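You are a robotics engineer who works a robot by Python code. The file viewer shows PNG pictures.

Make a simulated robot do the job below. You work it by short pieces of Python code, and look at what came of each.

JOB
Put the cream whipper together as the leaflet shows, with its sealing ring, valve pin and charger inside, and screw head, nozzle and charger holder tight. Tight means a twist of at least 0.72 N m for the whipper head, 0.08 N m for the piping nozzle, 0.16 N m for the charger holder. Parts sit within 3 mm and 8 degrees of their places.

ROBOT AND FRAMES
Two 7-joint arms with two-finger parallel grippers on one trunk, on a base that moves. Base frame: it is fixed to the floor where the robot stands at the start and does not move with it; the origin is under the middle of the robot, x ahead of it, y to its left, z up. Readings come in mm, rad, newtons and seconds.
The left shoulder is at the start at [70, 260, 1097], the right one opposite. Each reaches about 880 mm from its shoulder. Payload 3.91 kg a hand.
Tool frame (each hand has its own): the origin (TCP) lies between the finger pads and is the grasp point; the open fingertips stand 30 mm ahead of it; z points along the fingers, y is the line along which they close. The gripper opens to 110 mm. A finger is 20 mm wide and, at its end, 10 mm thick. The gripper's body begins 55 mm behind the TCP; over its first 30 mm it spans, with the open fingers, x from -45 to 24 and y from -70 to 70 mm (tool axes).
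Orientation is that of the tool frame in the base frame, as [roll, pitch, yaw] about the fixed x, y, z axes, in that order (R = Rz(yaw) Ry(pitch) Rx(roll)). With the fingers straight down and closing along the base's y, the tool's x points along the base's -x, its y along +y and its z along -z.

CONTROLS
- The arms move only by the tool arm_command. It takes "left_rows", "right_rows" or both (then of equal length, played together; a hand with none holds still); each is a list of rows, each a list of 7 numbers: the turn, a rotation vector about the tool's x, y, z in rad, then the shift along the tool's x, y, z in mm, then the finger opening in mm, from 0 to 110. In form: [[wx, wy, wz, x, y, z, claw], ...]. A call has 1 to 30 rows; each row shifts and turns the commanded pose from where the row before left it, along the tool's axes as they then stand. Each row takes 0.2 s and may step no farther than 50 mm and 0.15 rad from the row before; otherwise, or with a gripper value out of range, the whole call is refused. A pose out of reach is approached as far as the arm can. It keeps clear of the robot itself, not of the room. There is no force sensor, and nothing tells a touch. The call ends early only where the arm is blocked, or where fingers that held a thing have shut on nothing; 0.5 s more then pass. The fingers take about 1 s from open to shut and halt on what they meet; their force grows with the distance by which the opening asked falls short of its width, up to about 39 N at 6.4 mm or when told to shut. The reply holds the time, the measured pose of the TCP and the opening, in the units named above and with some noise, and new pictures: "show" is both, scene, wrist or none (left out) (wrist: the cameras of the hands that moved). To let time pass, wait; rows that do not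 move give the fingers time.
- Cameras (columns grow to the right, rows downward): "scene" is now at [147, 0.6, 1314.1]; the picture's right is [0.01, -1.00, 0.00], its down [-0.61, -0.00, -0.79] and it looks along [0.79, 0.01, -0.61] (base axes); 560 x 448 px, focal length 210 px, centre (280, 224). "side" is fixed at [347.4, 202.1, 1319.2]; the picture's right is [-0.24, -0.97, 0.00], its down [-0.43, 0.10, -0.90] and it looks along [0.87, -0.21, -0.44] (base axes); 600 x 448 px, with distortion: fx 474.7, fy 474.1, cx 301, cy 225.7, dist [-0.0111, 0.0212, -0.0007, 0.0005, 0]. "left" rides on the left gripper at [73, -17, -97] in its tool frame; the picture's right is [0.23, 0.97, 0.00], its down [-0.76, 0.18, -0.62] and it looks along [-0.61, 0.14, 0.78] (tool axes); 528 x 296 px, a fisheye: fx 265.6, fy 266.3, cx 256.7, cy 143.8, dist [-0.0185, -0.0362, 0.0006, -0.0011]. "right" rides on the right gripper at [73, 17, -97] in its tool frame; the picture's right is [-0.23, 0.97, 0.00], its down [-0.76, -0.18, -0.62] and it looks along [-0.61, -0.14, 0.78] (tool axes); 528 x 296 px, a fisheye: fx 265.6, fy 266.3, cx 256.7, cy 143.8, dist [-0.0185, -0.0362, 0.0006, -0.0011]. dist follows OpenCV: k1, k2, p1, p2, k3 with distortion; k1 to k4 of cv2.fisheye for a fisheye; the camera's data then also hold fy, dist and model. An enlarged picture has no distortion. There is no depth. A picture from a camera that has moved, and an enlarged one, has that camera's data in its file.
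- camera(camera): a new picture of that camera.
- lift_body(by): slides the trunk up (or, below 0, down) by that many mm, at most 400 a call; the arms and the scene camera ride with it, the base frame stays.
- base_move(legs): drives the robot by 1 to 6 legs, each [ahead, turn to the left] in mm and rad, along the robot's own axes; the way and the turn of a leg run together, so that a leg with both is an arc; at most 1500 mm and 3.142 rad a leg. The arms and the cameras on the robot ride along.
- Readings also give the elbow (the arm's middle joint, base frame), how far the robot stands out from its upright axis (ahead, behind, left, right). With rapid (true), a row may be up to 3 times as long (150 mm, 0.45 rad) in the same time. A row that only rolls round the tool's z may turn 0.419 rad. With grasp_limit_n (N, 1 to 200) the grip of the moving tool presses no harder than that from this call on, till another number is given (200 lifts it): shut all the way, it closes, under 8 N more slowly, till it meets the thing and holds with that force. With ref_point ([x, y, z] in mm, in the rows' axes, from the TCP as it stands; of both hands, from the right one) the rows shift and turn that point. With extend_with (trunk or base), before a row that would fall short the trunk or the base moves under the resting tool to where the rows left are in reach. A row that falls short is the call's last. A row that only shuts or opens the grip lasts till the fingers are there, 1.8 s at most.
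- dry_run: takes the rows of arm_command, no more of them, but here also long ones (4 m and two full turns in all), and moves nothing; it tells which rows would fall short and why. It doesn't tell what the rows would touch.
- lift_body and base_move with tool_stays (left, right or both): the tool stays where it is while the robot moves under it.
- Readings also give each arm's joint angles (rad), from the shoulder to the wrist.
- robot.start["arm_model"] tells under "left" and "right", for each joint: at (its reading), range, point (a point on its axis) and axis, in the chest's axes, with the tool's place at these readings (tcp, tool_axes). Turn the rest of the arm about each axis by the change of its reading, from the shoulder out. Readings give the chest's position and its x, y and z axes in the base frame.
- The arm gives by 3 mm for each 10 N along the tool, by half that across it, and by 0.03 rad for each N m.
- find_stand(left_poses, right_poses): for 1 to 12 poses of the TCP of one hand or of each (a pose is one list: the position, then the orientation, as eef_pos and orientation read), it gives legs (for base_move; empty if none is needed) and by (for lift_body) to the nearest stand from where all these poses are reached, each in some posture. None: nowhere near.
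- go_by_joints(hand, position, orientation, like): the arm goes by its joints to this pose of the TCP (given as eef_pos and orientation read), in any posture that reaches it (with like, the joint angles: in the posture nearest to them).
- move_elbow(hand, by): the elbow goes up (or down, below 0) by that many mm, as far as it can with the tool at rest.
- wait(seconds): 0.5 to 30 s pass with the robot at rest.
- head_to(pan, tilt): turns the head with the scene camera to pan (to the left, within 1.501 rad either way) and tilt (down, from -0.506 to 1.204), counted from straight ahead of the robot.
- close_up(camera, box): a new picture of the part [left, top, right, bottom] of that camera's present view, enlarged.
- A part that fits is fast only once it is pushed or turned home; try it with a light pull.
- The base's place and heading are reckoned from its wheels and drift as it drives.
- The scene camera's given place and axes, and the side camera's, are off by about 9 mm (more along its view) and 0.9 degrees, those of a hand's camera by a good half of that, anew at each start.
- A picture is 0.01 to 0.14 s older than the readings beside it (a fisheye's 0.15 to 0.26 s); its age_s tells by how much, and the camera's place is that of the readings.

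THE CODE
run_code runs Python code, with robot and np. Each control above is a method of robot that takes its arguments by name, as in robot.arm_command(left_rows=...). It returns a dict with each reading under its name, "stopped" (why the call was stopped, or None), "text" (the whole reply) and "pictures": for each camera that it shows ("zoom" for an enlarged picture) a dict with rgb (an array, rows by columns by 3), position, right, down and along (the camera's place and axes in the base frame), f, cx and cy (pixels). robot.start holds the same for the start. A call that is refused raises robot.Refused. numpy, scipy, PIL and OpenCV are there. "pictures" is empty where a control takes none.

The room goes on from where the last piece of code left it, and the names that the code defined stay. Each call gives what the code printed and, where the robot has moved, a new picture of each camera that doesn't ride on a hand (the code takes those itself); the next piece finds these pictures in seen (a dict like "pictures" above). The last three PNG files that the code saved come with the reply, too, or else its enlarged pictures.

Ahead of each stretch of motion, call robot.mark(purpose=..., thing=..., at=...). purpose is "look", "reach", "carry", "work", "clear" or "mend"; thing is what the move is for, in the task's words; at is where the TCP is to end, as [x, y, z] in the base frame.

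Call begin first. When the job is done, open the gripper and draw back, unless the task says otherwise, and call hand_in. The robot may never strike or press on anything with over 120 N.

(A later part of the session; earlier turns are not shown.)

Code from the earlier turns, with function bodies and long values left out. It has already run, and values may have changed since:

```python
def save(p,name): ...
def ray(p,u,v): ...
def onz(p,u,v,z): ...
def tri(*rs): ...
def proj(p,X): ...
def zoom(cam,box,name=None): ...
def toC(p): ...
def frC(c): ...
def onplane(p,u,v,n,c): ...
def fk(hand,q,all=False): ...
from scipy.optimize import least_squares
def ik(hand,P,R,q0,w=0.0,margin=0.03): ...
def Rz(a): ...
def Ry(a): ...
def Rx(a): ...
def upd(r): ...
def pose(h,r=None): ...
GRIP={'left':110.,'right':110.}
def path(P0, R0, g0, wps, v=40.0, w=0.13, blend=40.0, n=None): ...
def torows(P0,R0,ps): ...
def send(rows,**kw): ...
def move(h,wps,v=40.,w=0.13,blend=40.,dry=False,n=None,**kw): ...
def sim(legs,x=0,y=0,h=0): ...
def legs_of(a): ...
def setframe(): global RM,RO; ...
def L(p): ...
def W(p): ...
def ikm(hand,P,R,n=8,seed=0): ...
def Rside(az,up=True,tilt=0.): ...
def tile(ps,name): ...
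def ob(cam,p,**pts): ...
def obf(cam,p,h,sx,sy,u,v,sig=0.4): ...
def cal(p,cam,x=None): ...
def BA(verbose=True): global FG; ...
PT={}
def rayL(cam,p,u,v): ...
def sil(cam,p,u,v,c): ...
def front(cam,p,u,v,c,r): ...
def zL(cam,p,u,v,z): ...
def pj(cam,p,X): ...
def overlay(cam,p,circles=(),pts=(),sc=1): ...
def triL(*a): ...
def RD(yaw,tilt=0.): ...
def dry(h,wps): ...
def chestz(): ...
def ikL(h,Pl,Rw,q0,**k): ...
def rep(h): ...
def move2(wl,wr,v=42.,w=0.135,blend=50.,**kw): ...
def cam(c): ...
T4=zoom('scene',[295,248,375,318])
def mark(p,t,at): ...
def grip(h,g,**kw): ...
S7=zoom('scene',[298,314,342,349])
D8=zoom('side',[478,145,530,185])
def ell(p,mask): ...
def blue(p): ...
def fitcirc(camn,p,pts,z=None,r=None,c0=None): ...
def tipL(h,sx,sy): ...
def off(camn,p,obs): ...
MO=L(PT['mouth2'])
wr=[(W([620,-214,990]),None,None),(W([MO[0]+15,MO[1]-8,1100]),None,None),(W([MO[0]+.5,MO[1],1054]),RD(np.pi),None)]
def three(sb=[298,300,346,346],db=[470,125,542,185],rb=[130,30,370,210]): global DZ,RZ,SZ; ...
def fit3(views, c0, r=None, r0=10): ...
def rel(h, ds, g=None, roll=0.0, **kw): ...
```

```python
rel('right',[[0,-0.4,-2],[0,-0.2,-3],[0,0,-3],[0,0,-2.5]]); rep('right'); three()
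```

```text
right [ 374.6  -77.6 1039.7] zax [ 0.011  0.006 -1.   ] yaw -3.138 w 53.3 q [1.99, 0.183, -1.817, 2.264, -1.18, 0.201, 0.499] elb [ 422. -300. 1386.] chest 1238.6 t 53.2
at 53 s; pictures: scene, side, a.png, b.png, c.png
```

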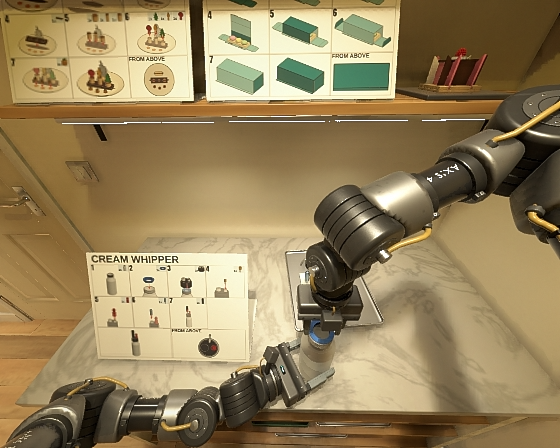

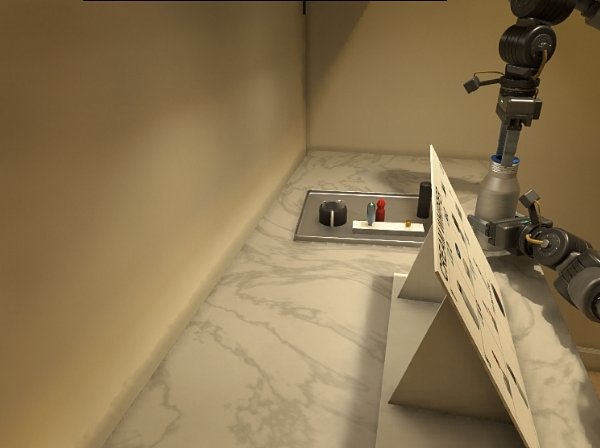

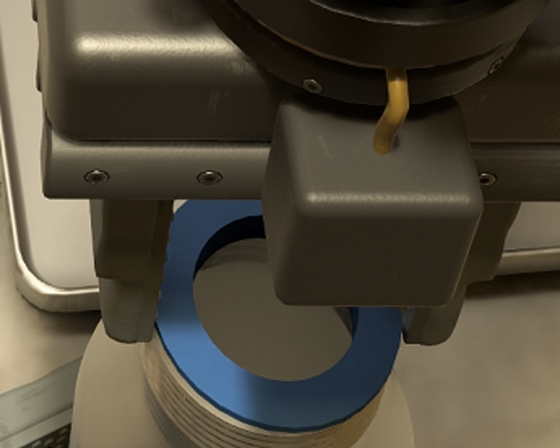

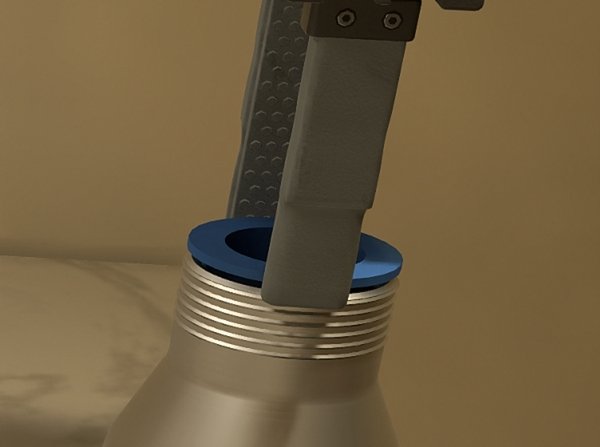

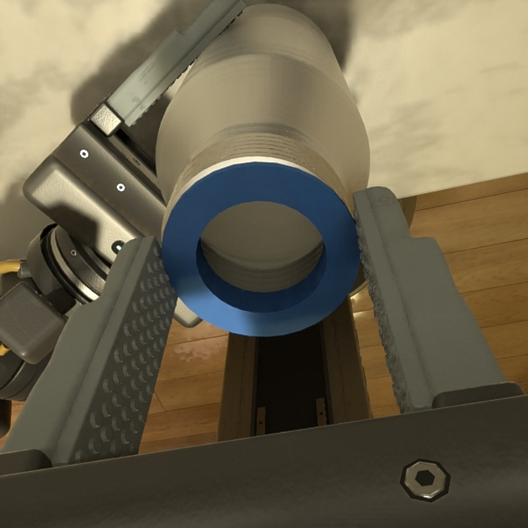

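```python
mark('clear','sealing ring',[374.6,-77.6,1039])
rel('right',[[0,0,1.5],[0,0,0],[0,0,0]],g=68); rep('right'); three()
```

```text
right [ 375.   -79.2 1037.4] zax [-0.     0.004 -1.   ] yaw -3.138 w 68.4 q [1.984, 0.182, -1.819, 2.26, -1.182, 0.206, 0.496] elb [ 423. -297. 1384.] chest 1238.0 t 53.9
at 54 s; pictures: scene, side, a.png, b.png, c.png
```

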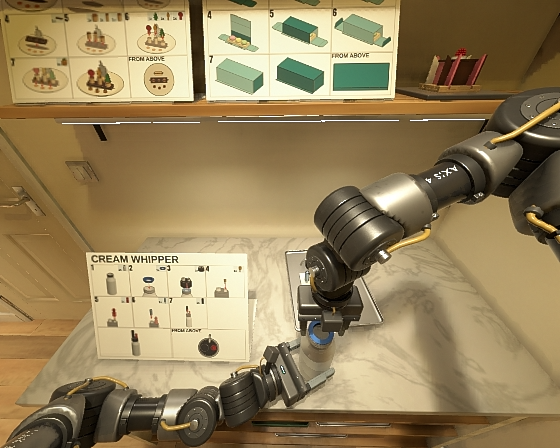

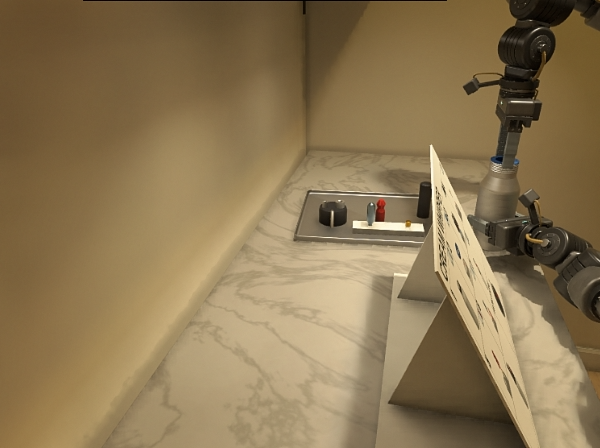

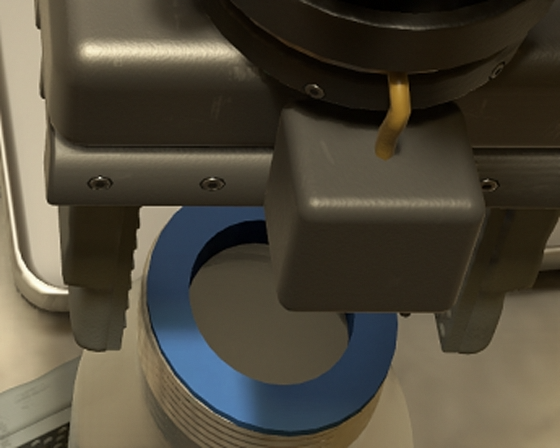

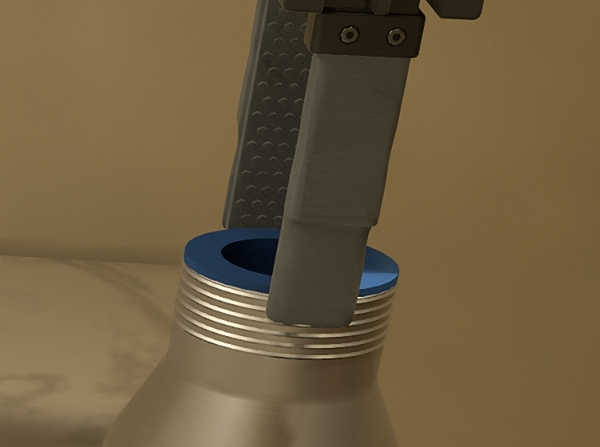

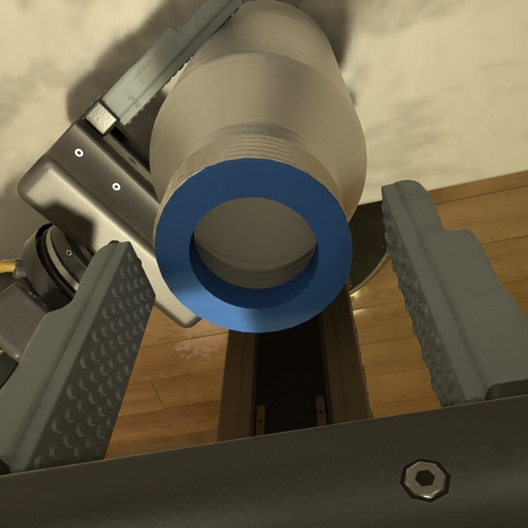

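```python
print('ring handcam',fitcirc('right',RZ,ell(RZ,blue(RZ))[::5],r=27.1,c0=[0,0,1012]),fitcirc('right',RZ,ell(RZ,blue(RZ))[::5],z=1012.7))
c=fitcirc('right',RZ,ell(RZ,blue(RZ))[::5],z=1012.7); ob('right',RZ,ring2=tuple(pj('right',RZ,[c[0],c[1],1012.7])[0]+[0,2])); ob('side',DZ,ring2=(291.5,258.5)); ob('scene',SZ,ring2=(271,300))
obf('scene',SZ,'right',-1,-1,121,351,.5);obf('scene',SZ,'right',-1,1,444,353,.5)
T5=zoom('scene',[294,246,332,278]); D9=zoom('side',[308,192,358,232]); L6=zoom('left',[15,0,85,60]); tile([T5,D9],'a.png'); save(L6,'b.png')
```

```text
ring handcam [ 376.994  -77.617 1010.805] [378.113 -77.977  26.662]
at 54 s; pictures: a.png, b.png
```

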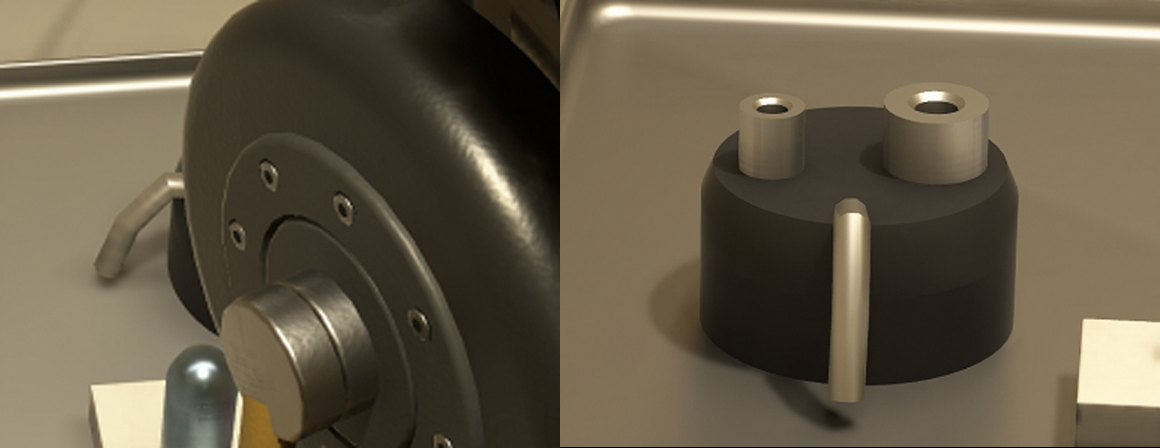

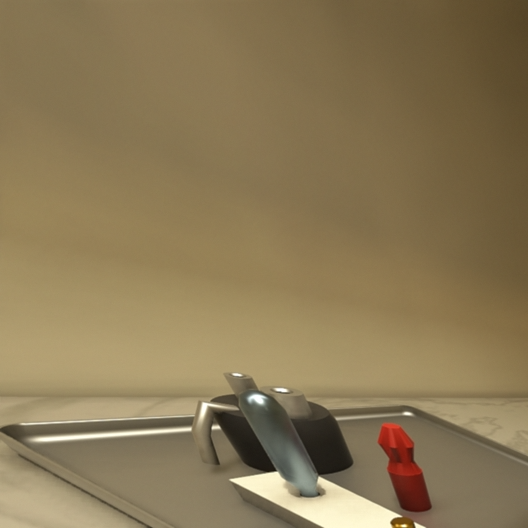

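```python
ob('side',D9,outp=(772-560,104.5),inp=(936.5-560,102.5),lev=(846-560,398,1.5)); ob('left',L6,outp=(236,375),inp=(281.5,390.5),lev=(211,463,1.5),bBL=(229,480)); ob('scene',T5,lev=(107,272,1.5))
BA()
inp,outp=L(PT['inp']),L(PT['outp'])
hc=fit3([('side',D9,[(713-560,165),(1006-560,168),(780-560,214),(940-560,217),(850-560,106)]),('scene',T4,[(672-528,33),(622-528,62),(727-528,78)])],[728,-117,860],r0=31); print('top',hc)
hb=fit3([('side',D9,[(701-560,322),(1014-560,325),(780-560,374),(930-560,376)]),('scene',T4,[(671-528,150),(632-528,135),(712-528,134)]),('left',L6,[(352,462),(330,471),(262,470)])],[728,-117,822],r0=33); print('bottom',hb)
c=hb[0][:3]
print('edge',sil('side',D9,701-560,190,c),sil('side',D9,1019-560,192,c))
print('outp',sil('side',D9,739.5-560,105,outp),sil('side',D9,805-560,105,outp),sil('side',D9,756-560,108,outp),sil('side',D9,751-560,105,outp),front('side',D9,771-560,179,outp,7))
print('inp',sil('side',D9,884-560,103,inp),sil('side',D9,989-560,103,inp),sil('side',D9,914-560,107,inp),sil('side',D9,907-560,103,inp),front('side',D9,935-560,183,inp,11))
lv=L(PT['lev'])-c; print('lever',lv,np.arctan2(lv[1],lv[0]),np.hypot(*lv[:2]),'ports',inp-c,outp-c)
```

```text
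scene [ 0.01  -0.013  0.006 -0.743 -9.91  -3.277]
left [-0.01   0.007  0.    -2.616 -5.213  0.953]
right [-0.008  0.01   0.003  4.463 -2.343  6.441]
side [ -0.004  -0.008   0.004 -40.13   -7.601  13.895]
FG [ 9.882  0.982 30.731] rms 0.83 [('right', 'ring', 1.1), ('left', 'noz', 1.6), ('left', 'ring', 1.1), ('left', 'bBL', 1.8), ('side', 'ring', 1.2), ('right', 'ring', 1.0), ('scene', 'noz', 1.1), ('scene', 'f', 2.1), ('scene', 'f', 1.2), ('scene', 'f', 1.7), ('side', 'f', 1.9), ('side', 'f', 2.4), ('left', 'ring', 1.2), ('left', 'noz', 1.0), ('right', 'ring', 1.8), ('right', 'ring2', 2.0), ('side', 'ring2', 1.1), ('left', 'outp', 1.5), ('left', 'bBL', 1.3)]
bBL [673.5 -57.3 836.6]
bFL [513.9 -71.7 836.5]
bFR [ 517.2 -111.5  836.9]
inp [ 712.6 -121.1  872.2]
lev [721.8 -64.9 828. ]
mouth [ 655.6  270.7 1010.4]
mouth2 [ 373.   -77.3 1009.1]
noz [ 616.8 -135.9  879.1]
outp [ 746.7 -112.4  872.6]
pin [550.1 -88.6 851.6]
ring [ 620.4 -216.3  832.4]
ring2 [ 374.2  -77.5 1011. ]
top (array([ 728.149, -116.713,  858.576,   31.601]), 0.46)
bottom (array([ 728.142, -115.728,  823.396,   33.63 ]), 1.21)
edge [ 33.6 852.6] [-34.3 853.8]
outp [  6.8 872.4] [ -7.1 872.6] [  3.2 871.7] [  4.3 872.4] 858.4
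inp [ 11.2 872. ] [-11.1 872.7] [  4.8 871.2] [  6.3 872.1] 858.6
lever [-6.38  50.84   4.623] 1.6956421608240035 51.239045639316174 ports [-15.573  -5.326  48.82 ] [18.576  3.329 49.189]
at 54 s; pictures: none, as the robot has not moved
```

```python
HC=np.array([728.2,-116.3,841.])
for phi in (63,143):
  for t in (0.1,0.15,0.2,0.25,0.3):
    yaw=-np.pi+np.radians(phi-90); R=RD(yaw,t); zl=RM.T@R[:,2]; P=HC-17.5*zl
    wr=[(W([385,-80,1085]),None,None),(W(P+[-25,0,75]),R,88),(W(P+[0,0,35]),None,None),(W(P),None,None)]
    print(phi,t,zl,dry('right',wr)[:170])
```

```text
63 0.1 [ 0.089 -0.045 -0.995] right hand would fall short: row 3, 4 (row 3: joint 3 at its end (1 is at the shoulder); short by 27.0 mm and 0.0 rad; another posture of the arm reaches the last pose; w
63 0.15 [ 0.133 -0.068 -0.989] right hand would fall short: row 3, 4 (row 3: joint 3 at its end (1 is at the shoulder); short by 13.0 mm and 0.0 rad; another posture of the arm reaches the last pose; w
63 0.2 [ 0.177 -0.09  -0.98 ] right hand would fall short: row 4 (row 4: joint 3 at its end (1 is at the shoulder); short by 35.0 mm and 0.0 rad; another posture of the arm reaches the last pose; with
63 0.25 [ 0.22  -0.112 -0.969] every row is in reach
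63 0.3 [ 0.263 -0.134 -0.955] every row is in reach
143 0.1 [ 0.06   0.08  -0.995] right hand would fall short: row 3, 4 (row 3: joint 3 at its end (1 is at the shoulder); short by 16.0 mm and 0.0 rad; another posture of the arm reaches the last pose; w
143 0.15 [ 0.09   0.119 -0.989] right hand would fall short: row 4 (row 4: joint 3 at its end (1 is at the shoulder); short by 22.0 mm and 0.0 rad; another posture of the arm reaches the last pose; with
143 0.2 [ 0.12   0.159 -0.98 ] every row is in reach
143 0.25 [ 0.149  0.198 -0.969] every row is in reach
143 0.3 [ 0.178  0.236 -0.955] every row is in reach
at 54 s; pictures: scene, side
```

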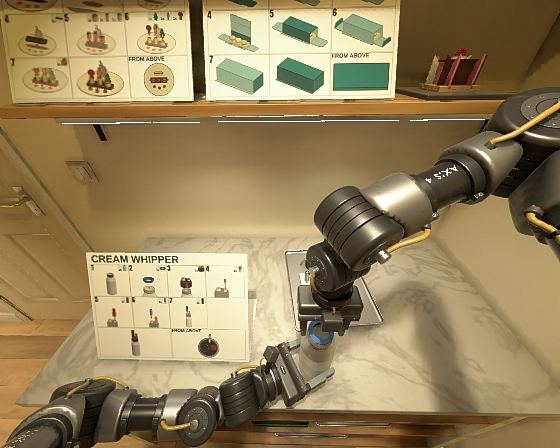

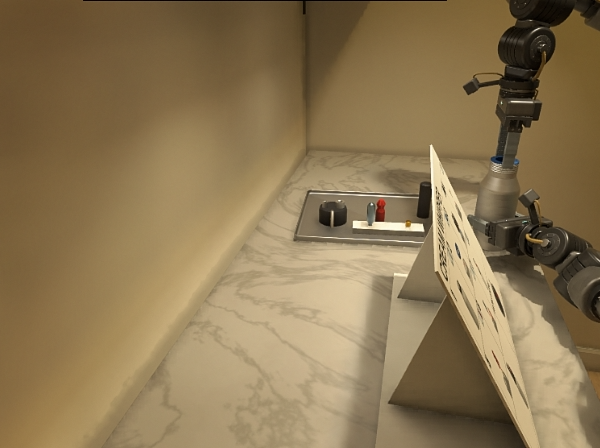

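```python
YH=-np.pi+np.radians(54); TH=0.25; RH=RD(YH,TH); zl=RM.T@RH[:,2]; PH=HC-19*zl
mark('reach','whipper head',PH)
wr=[(W([378,-79,1080]),None,None),(W(PH+[-20,0,85]),RH,86),(W(PH+[0,0,40]),None,None)]
move('right',wr,v=38,grasp_limit_n=200); rep('right')
RZ=zoom('right',[130,0,370,210]); DZ=zoom('side',[300,170,390,237]); LZ=zoom('left',[20,0,110,60])
tile([overlay('right',RZ,[([728.2,-116.3,858.6],31.6),(inp,11.1),(outp,7)]),DZ],'a.png'); save(LZ,'b.png')
```

```text
right [ 725.3 -119.8  903.2] zax [ 0.151  0.196 -0.969] yaw -2.2 w 84.3 q [1.574, -0.002, -2.241, 0.639, -0.843, 0.546, -1.606] elb [ 452. -235. 1221.] chest 1237.7 t 57.2
at 57 s; pictures: scene, side, a.png, b.png
```

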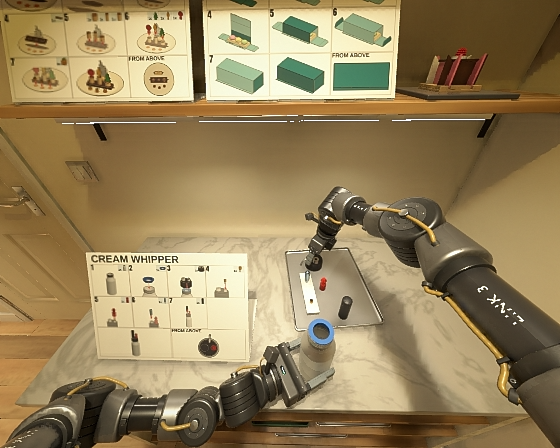

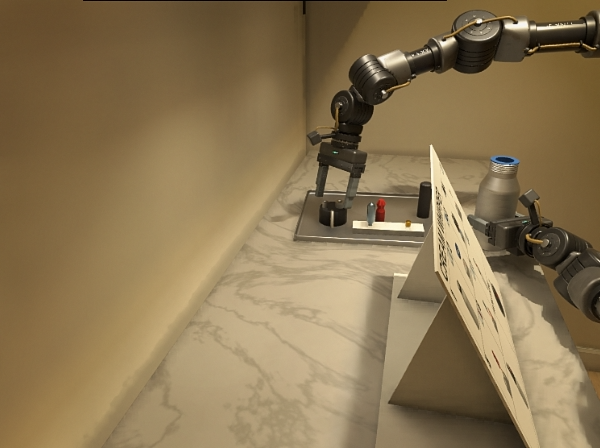

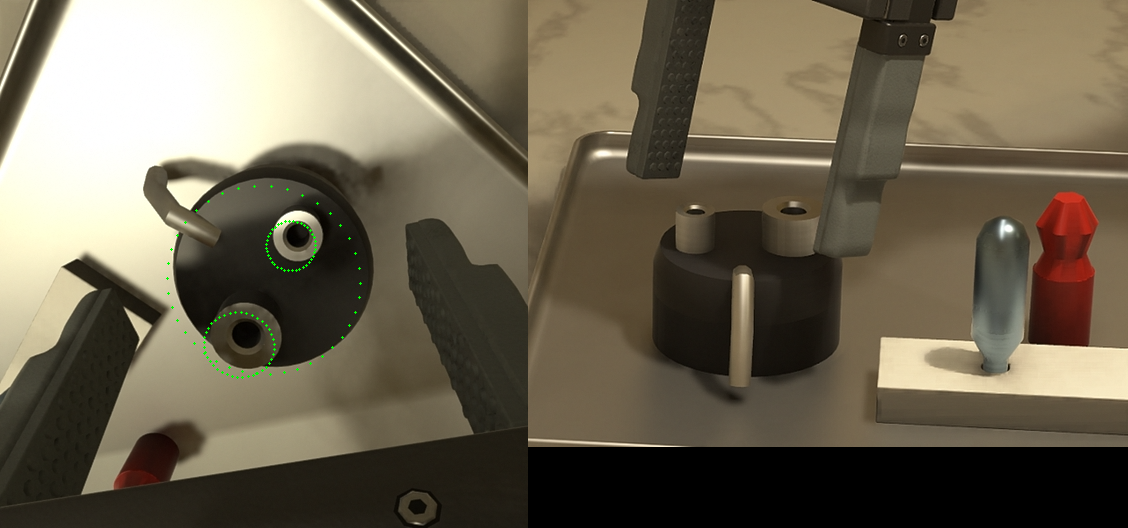

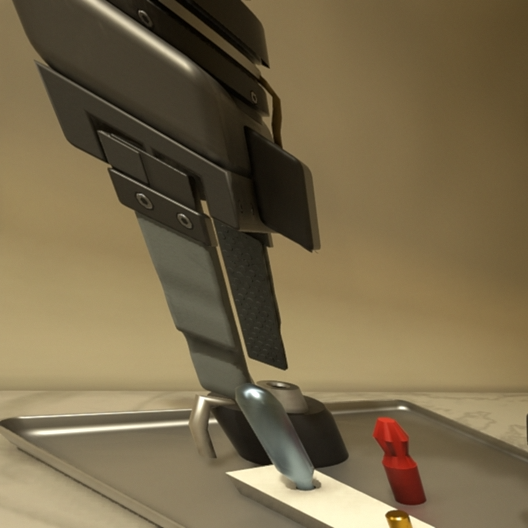

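```python
o2=zL('right',RZ,298,236,872.5); i2=zL('right',RZ,246.5,335.5,872.5); print(o2-outp,i2-inp,np.linalg.norm(o2-i2),np.linalg.norm(outp-inp))
print('side tips',pj('side',DZ,tipL('right',1,1)),pj('side',DZ,tipL('right',-1,1)),'seen',(637-528,179),(680-528,177))
d=((o2-outp)+(i2-inp))/2; d[2]=0
PH2=PH+0.9*d
print(dry('right',[(W(PH2),RH,None)]))
move('right',[(W(PH2),RH,82)],v=14); rep('right')
grip('right',0); rep('right')
RZ=zoom('right',[130,0,370,210]); DZ=zoom('side',[300,170,390,237]); LZ=zoom('left',[20,0,110,60])
tile([RZ,DZ],'a.png'); save(LZ,'b.png')
```

```text
[ 3.53   0.289 -0.085] [4.399 0.448 0.283] 34.34818631420142 35.23167700795226
side tips [[112.11  174.604]] [[150.219 173.356]] seen (109, 179) (152, 177)
every row is in reach
right [ 728.8 -119.4  856.5] zax [ 0.148  0.198 -0.969] yaw -2.2 w 81.6 q [1.457, -0.084, -2.365, 0.428, -0.749, 0.661, -1.595] elb [ 442. -206. 1171.] chest 1237.6 t 58.8
right [ 729.1 -119.6  856.5] zax [ 0.143  0.202 -0.969] yaw -2.199 w 67.3 q [1.454, -0.087, -2.375, 0.417, -0.744, 0.675, -1.59] elb [ 442. -207. 1170.] chest 1237.6 t 59.8
at 60 s; pictures: scene, side, a.png, b.png
```

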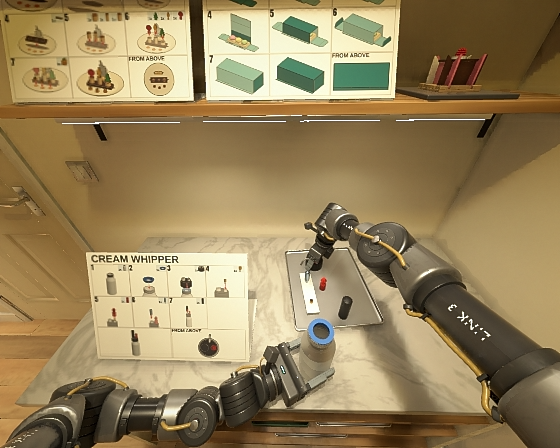

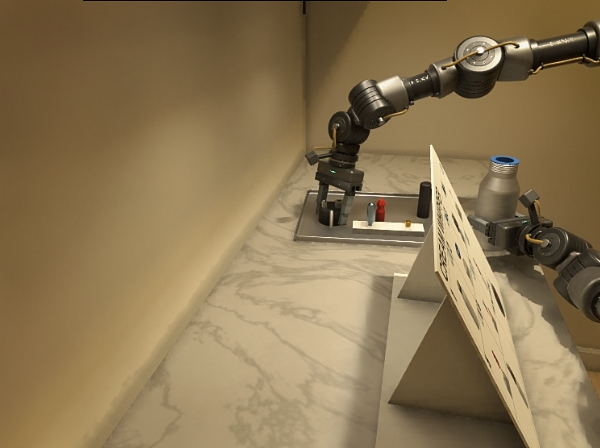

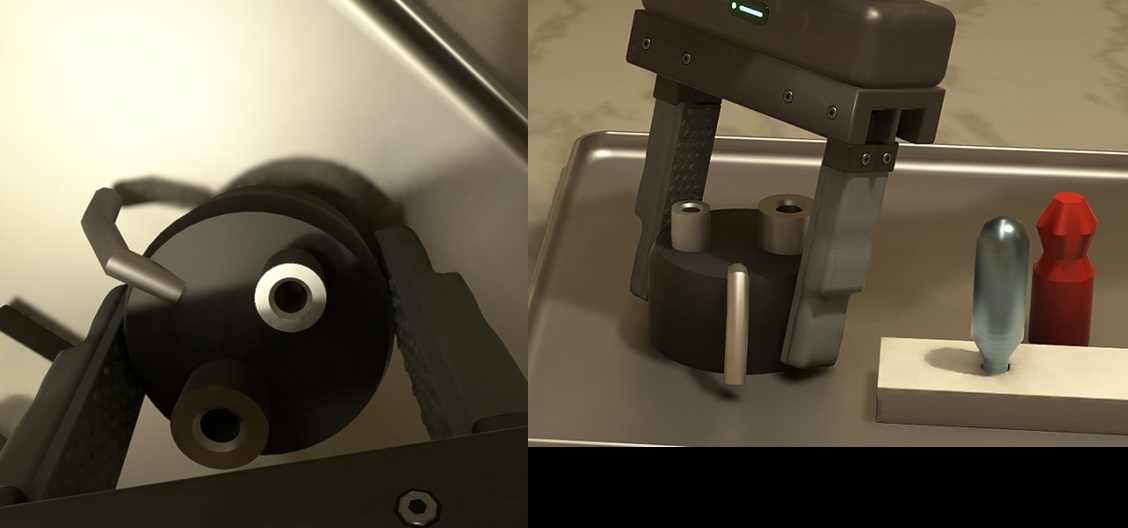

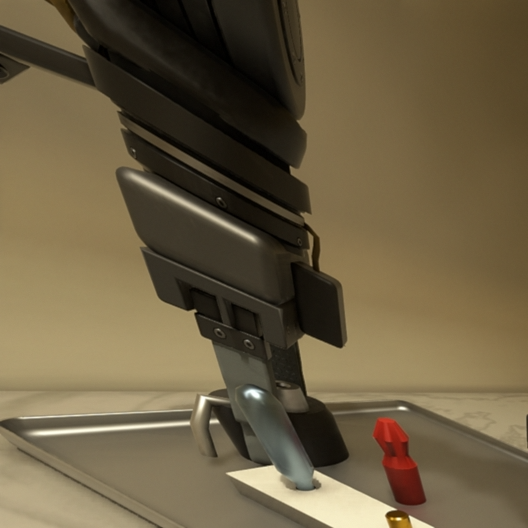

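```python
o2=zL('right',RZ,290,297,872.5); i2=zL('right',RZ,218,428,872.5); hcn=i2+(o2-i2)*0.465; print(hcn,np.linalg.norm(o2-i2))
P,R=pose('right'); HB=R.T@(W([hcn[0],hcn[1],822.7])-P); HA=R.T@np.array([0,0,1.]); print(HB,HA)
HB[1]=0; Rg=R.copy(); YG=-2.199
def Rhead(yaw): return RD(yaw,TH)
AX=np.array([376.,-77.5])
def Phead(yaw,zb): return W([*AX,zb])-Rhead(yaw)@HB
Y1=-1.3
mark('carry','whipper head',L(Phead(Y1,1005)))
wr=[(P+RM@[-8,0,100],None,None),(Phead(Y1,1065)+RM@[40,-5,0],Rhead(Y1),None),(Phead(Y1,1020),None,None)]
print(dry('right',wr+[(Phead(y,1003),Rhead(y),None) for y in np.arange(-1.3,-5.4,-0.5)]))
move('right',wr,v=35); rep('right'); three(sb=[290,300,350,352],db=[465,115,555,190],rb=[130,0,370,210])
```

```text
[ 731.765 -116.273  872.5  ] 35.112850905650156
[-4.266  0.259 33.795] [ 0.247 -0.003 -0.969]
every row is in reach
right [ 377.6  -80.2 1054.5] zax [-0.062  0.236 -0.97 ] yaw -1.299 w 67.3 q [2.011, 0.372, -1.864, 2.295, -0.955, 0.197, -1.457] elb [ 402. -369. 1386.] chest 1238.0 t 63.5
at 64 s; pictures: scene, side, a.png, b.png, c.png
```

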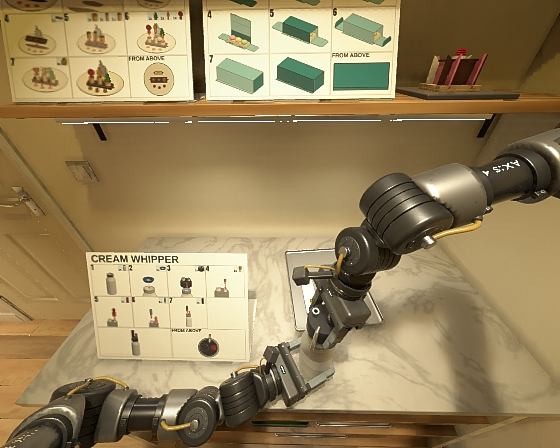

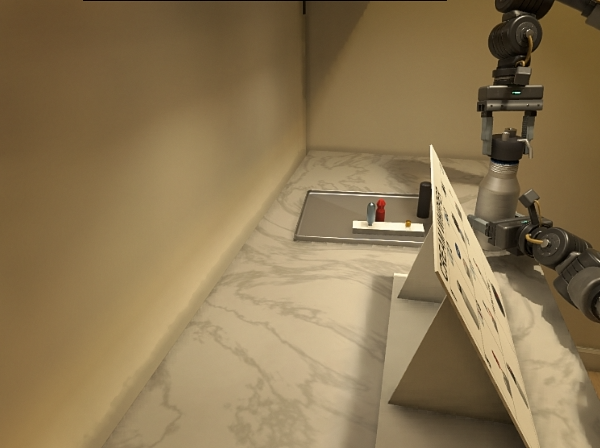

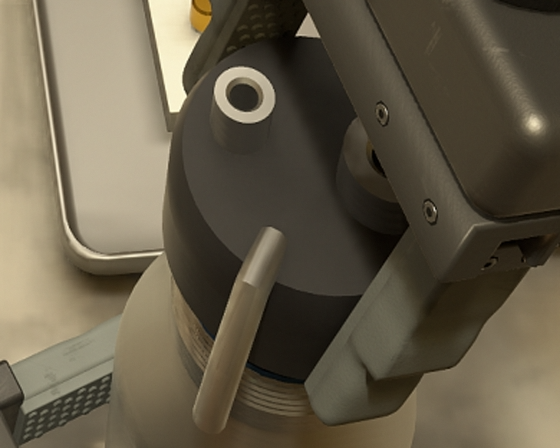

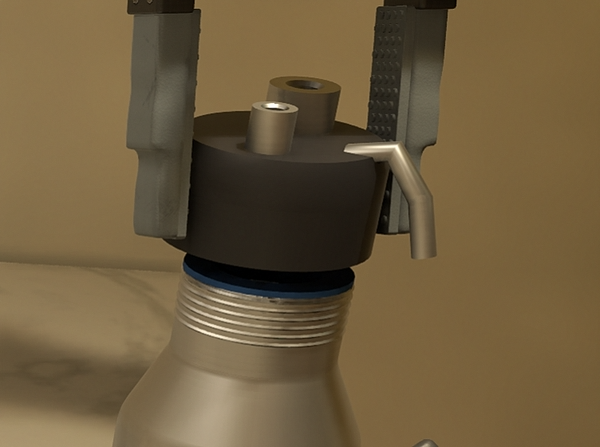

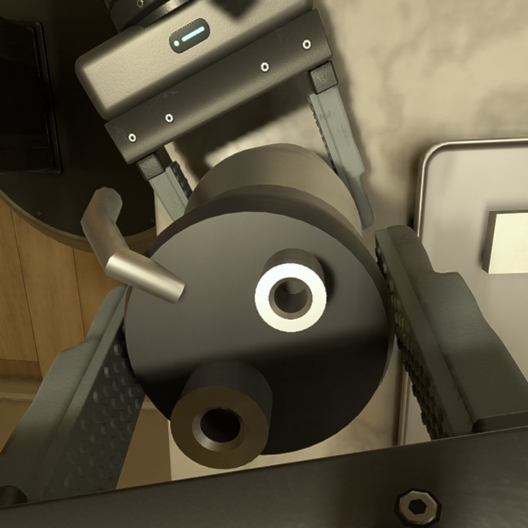

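```python
MO=triL(('scene',S7,291,226),('side',D8,308,177.5))[0]; print('mouth fixed cams',MO)
ht=fit3([('scene',SZ,[(183,150),(200,222),(300,291),(340,295),(290,37),(225,64)]),('side',DZ,[(230,152),(290,161),(350,162),(230,112)])],[374,-77,1056],r=31.5); print('top',ht)
hb=fit3([('scene',SZ,[(175,285),(205,337),(260,373),(295,381)]),('side',DZ,[(200,259),(250,268),(310,272),(360,265),(170,245)])],[374,-77,1020],r=33.8); print('bot',hb)
print('sil',sil('scene',SZ,163,215,MO),sil('side',DZ,373,252,MO),sil('side',DZ,389,170,MO), 'neck',sil('side',DZ,183.5,262,MO),sil('side',DZ,355,280,MO))
tile([overlay('scene',SZ,[(ht[0][:3],31.5),(hb[0][:3],33.8),(MO-[0,0,17],27.5)]),overlay('side',DZ,[(ht[0][:3],31.5),(hb[0][:3],33.8),(MO-[0,0,17],27.5)])],'a.png')
```

```text
mouth fixed cams [ 372.949  -77.337 1009.096]
top (array([ 376.1  ,  -79.606, 1056.447,   10.   ]), 0.87)
bot (array([ 375.759,  -79.123, 1020.162,   10.   ]), 0.65)
sil [  32.1 1024.2] [ -30.2 1021.1] [ -29.9 1049.3] neck [  27.9 1010.1] [ -26.5 1010.8]
at 64 s; pictures: a.png
```

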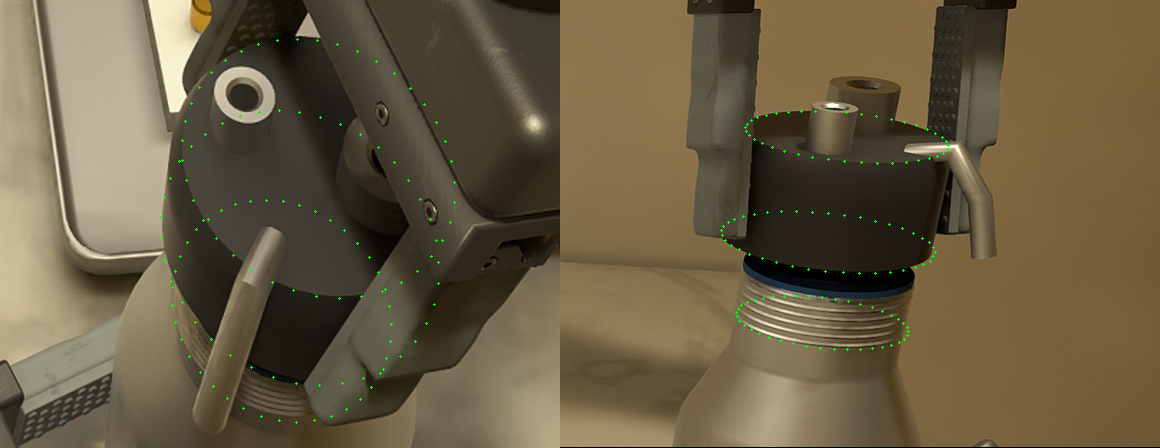

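```python
def three2(): three(sb=[290,300,350,352],db=[465,115,555,190],rb=[130,0,370,210])
def hov(zb,c=None):
    c=MO if c is None else c
    cs=[([c[0],c[1],zb+36.2],31.5),([c[0],c[1],zb],33.8)]
    save(overlay('scene',SZ,cs),'a.png'); save(overlay('side',DZ,cs),'b.png')
def hbL(): 
    P,R=pose('right'); return L(P+R@HB)
print(hbL())
rel('right',[[-1.6,1.1,-2.5],[-1.0,0.7,-3.5]]); rep('right'); print(hbL()); three2(); hov(hbL()[2]-0.7)
```

```text
[ 376.656  -76.258 1020.684]
right [ 374.3  -78.8 1047.4] zax [-0.062  0.236 -0.97 ] yaw -1.299 w 67.3 q [1.997, 0.363, -1.868, 2.302, -0.955, 0.176, -1.449] elb [ 407. -367. 1381.] chest 1237.9 t 64.4
[ 373.269  -74.798 1013.584]
at 64 s; pictures: scene, side, c.png, a.png, b.png
```

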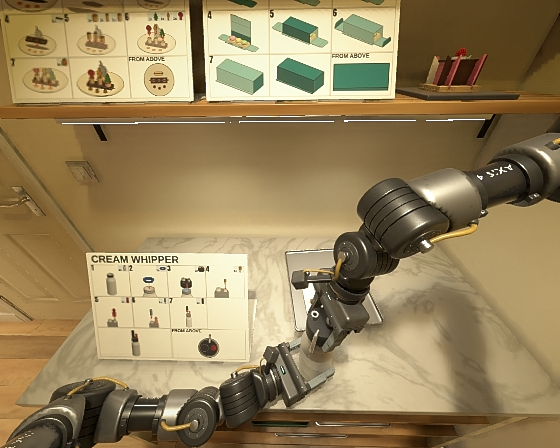

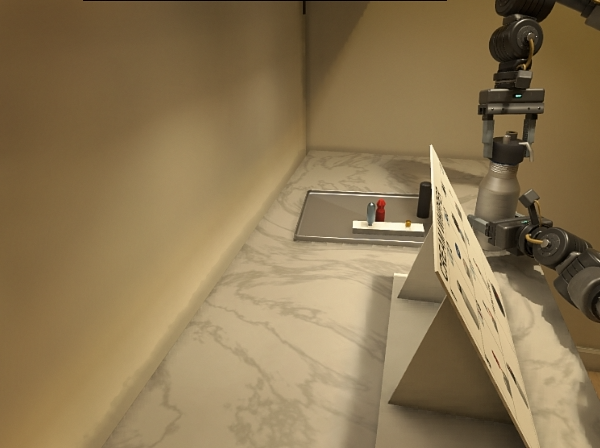

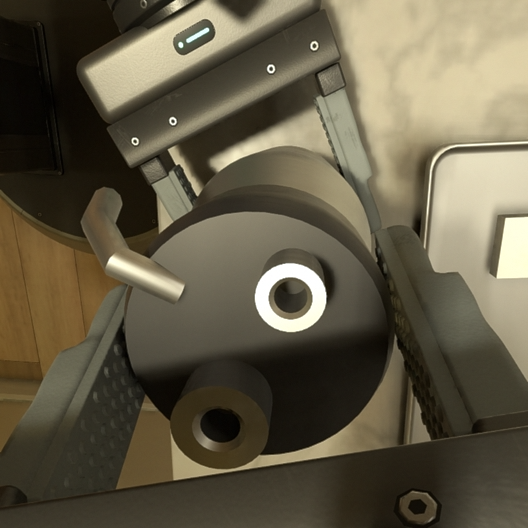

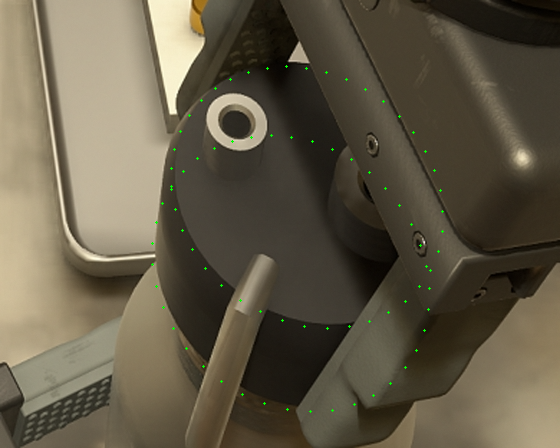

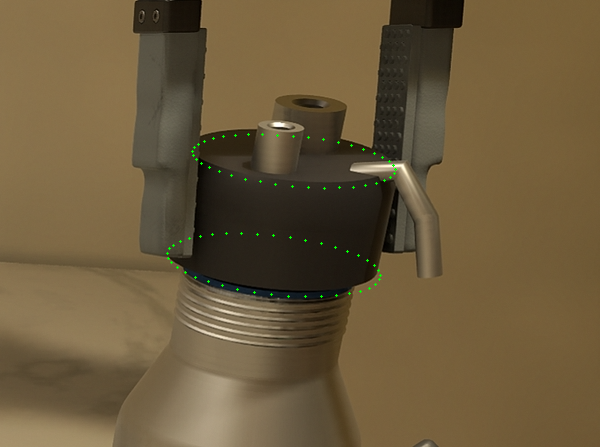

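```python
rel('right',[[0.2,0.7,-1.5],[0,0,-2.5],[0,0,-3],[0,0,-3],[0,0,-2]]); rep('right'); print(hbL()); rep('left'); three2(); hov(hbL()[2])
```

```text
right [ 373.7  -78.1 1035. ] zax [-0.062  0.236 -0.97 ] yaw -1.299 w 67.3 q [1.967, 0.356, -1.881, 2.3, -0.955, 0.141, -1.457] elb [ 409. -362. 1370.] chest 1237.9 t 65.8
[ 372.694  -74.078 1001.184]
left [371.3 -71.1 880.5] zax [ 0.45  -0.884 -0.125] yaw 2.089 w 78.1 q [0.525, 0.459, -1.611, 1.99, 0.391, -0.298, -2.644] elb [246. 398. 932.] chest 1237.9 t 65.8
at 66 s; pictures: scene, side, c.png, a.png, b.png
```

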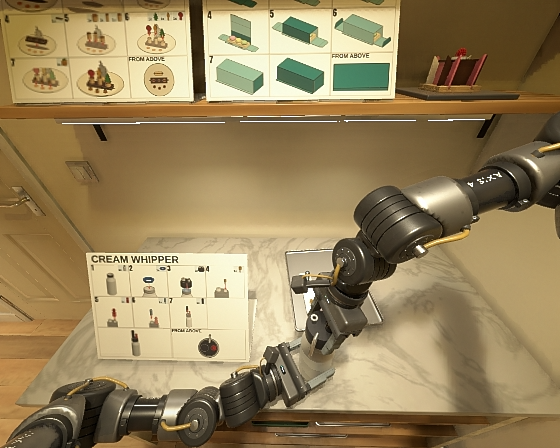

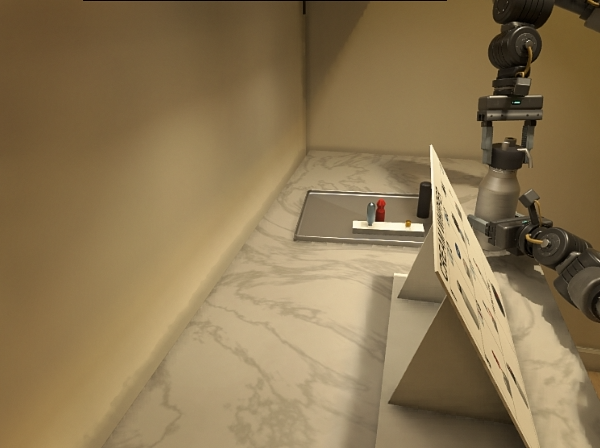

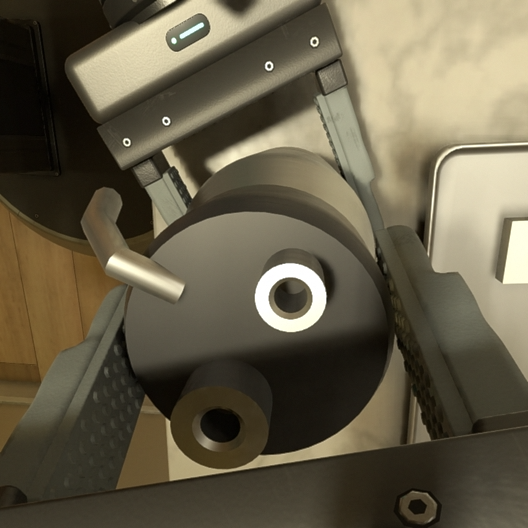

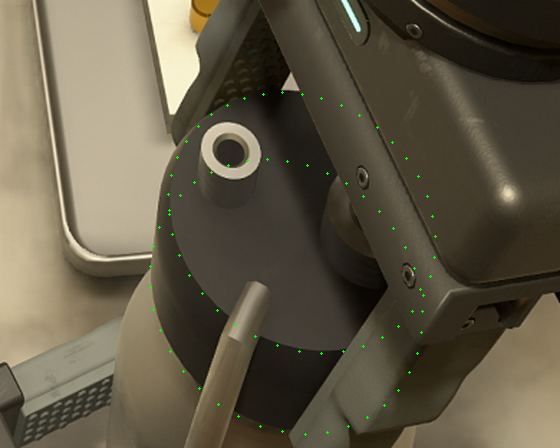

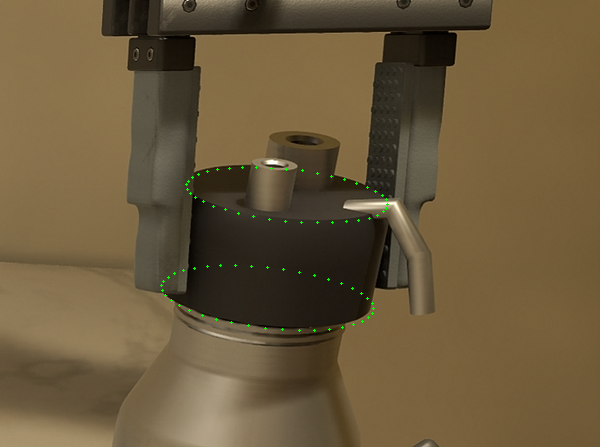

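```python
rel('right',[[0,0,-2],[0,0,-2],[0,0,-1.5]]); rep('right'); print(hbL()); rep('left'); three2(); hov(hbL()[2])
```

```text
right [ 374.4  -78.4 1034.4] zax [-0.066  0.235 -0.97 ] yaw -1.298 w 67.3 q [1.962, 0.358, -1.881, 2.295, -0.953, 0.143, -1.464] elb [ 411. -364. 1368.] chest 1238.0 t 66.6
[ 373.257  -74.404 1000.588]
left [371.5 -71.1 880.4] zax [ 0.451 -0.883 -0.126] yaw 2.093 w 78.0 q [0.527, 0.459, -1.609, 1.988, 0.389, -0.298, -2.641] elb [248. 401. 931.] chest 1238.0 t 66.6
at 67 s; pictures: scene, side, c.png, a.png, b.png
```

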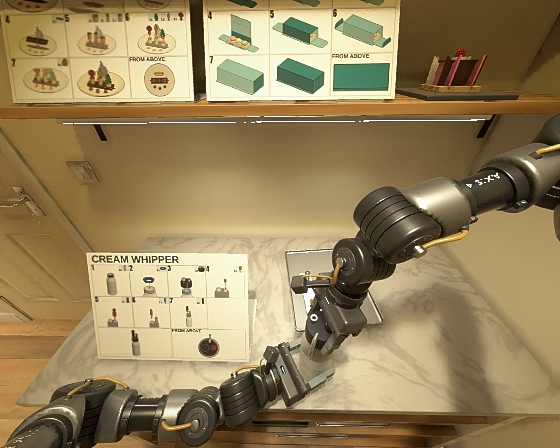

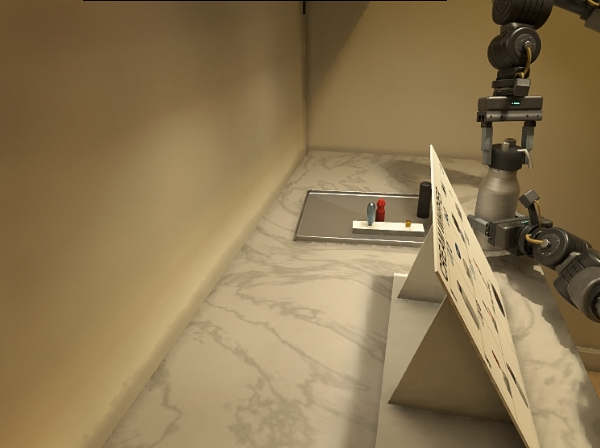

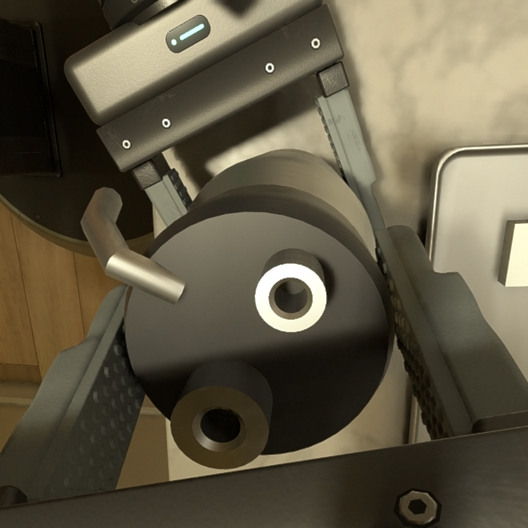

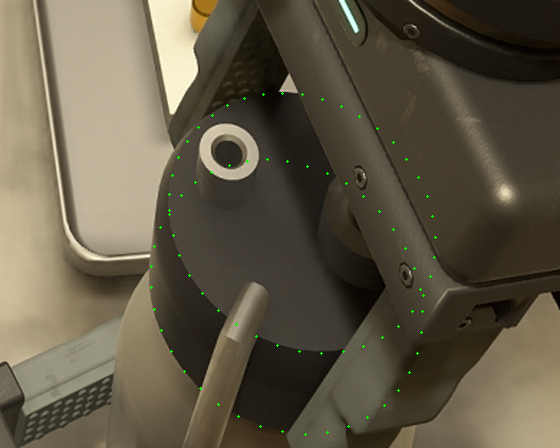

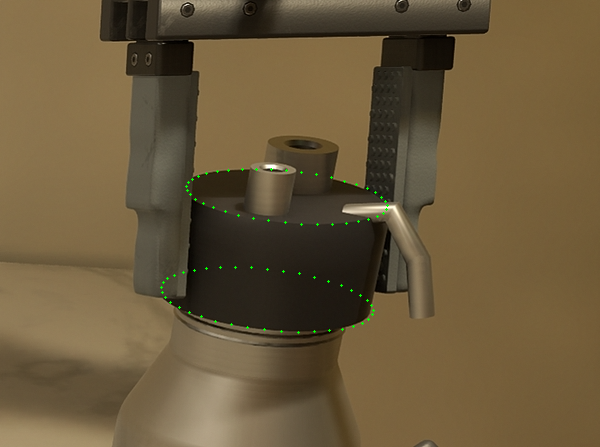

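```python
AX=np.array([374.,-77.2])
def cone(ang,dz,ax,step=0.14):
    P,R=pose('right'); n=int(np.ceil(abs(ang)/step)); C=W([*ax,0]); ps=[]
    for i in range(1,n+1):
        Q=Rz(-ang*i/n); ps.append((C+Q@(P-C)+[0,0,dz*i/n],Q@R,GRIP['right']))
    return send({'right':torows(P,R,ps)})
mark('work','whipper head',[374,-77,1033])
cone(1.95,0,AX); rep('right'); print(hbL()); rep('left'); three2(); hov(hbL()[2])
```

```text
right [ 372.   -77.8 1033.3] zax [ 0.244 -0.027 -0.969] yaw 3.036 w 67.3 q [2.142, 0.009, -1.976, 2.4, -1.082, -0.042, 0.843] elb [ 395. -233. 1434.] chest 1237.7 t 69.8
[376.109 -78.262 999.492]
left [371.5 -71.1 880.4] zax [ 0.451 -0.884 -0.123] yaw 2.088 w 78.0 q [0.525, 0.459, -1.609, 1.988, 0.391, -0.293, -2.642] elb [248. 401. 931.] chest 1237.7 t 69.8
at 70 s; pictures: scene, side, c.png, a.png, b.png
```

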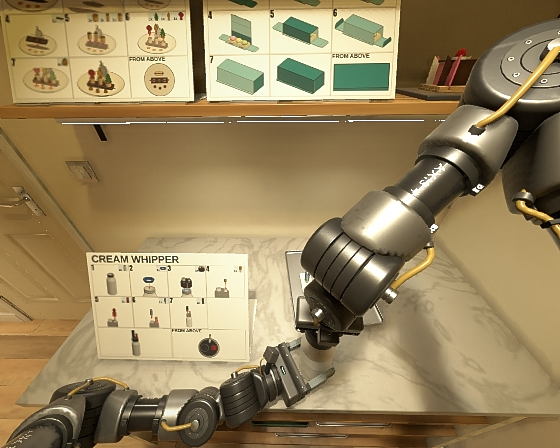

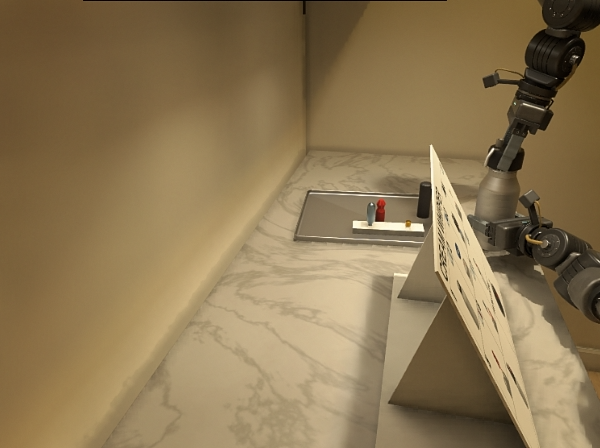

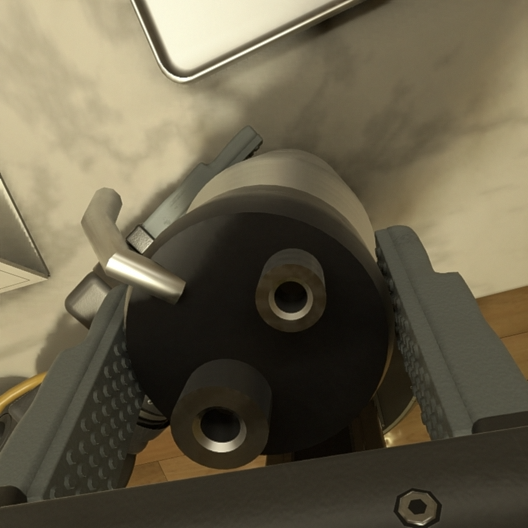

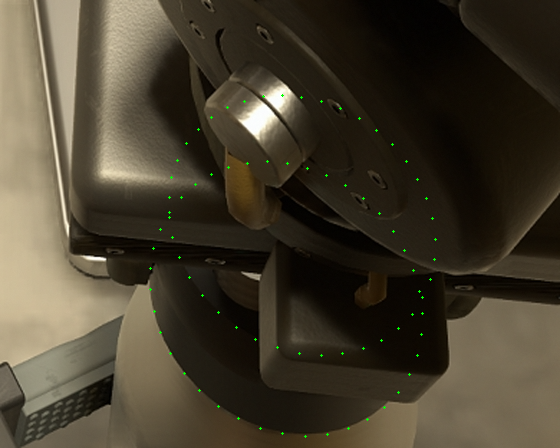

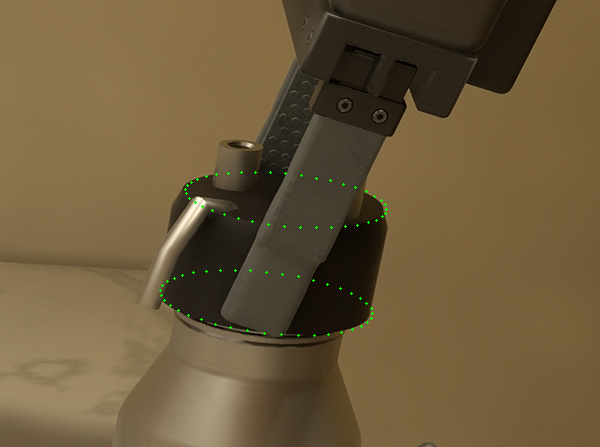

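```python
def yawof(h='right'):
    y=RM.T@pose(h)[1][:,1]; return float(np.arctan2(-y[0],y[1]))
def wrap(a): return (a+np.pi)%(2*np.pi)-np.pi
y0=yawof(); l0=yawof('left')
cone(1.9,-0.5,AX); rep('right'); print(hbL(),'lag',wrap(yawof()-y0+1.9),'left',wrap(yawof('left')-l0)); rep('left'); three2(); hov(hbL()[2])
```

```text
right [ 374.1  -75.4 1032. ] zax [-0.104 -0.227 -0.968] yaw 1.14 w 67.3 q [2.08, -0.012, -1.99, 2.089, -1.127, 0.445, 2.443] elb [ 407. -227. 1414.] chest 1237.5 t 73.1
[372.28  -79.328 998.209] lag 0.0045387150704145895 left -0.001808948265916488
left [371.5 -71.  880.5] zax [ 0.449 -0.885 -0.124] yaw 2.11 w 78.0 q [0.527, 0.461, -1.609, 1.99, 0.387, -0.297, -2.637] elb [247. 401. 932.] chest 1237.5 t 73.1
at 73 s; pictures: scene, side, c.png, a.png, b.png
```

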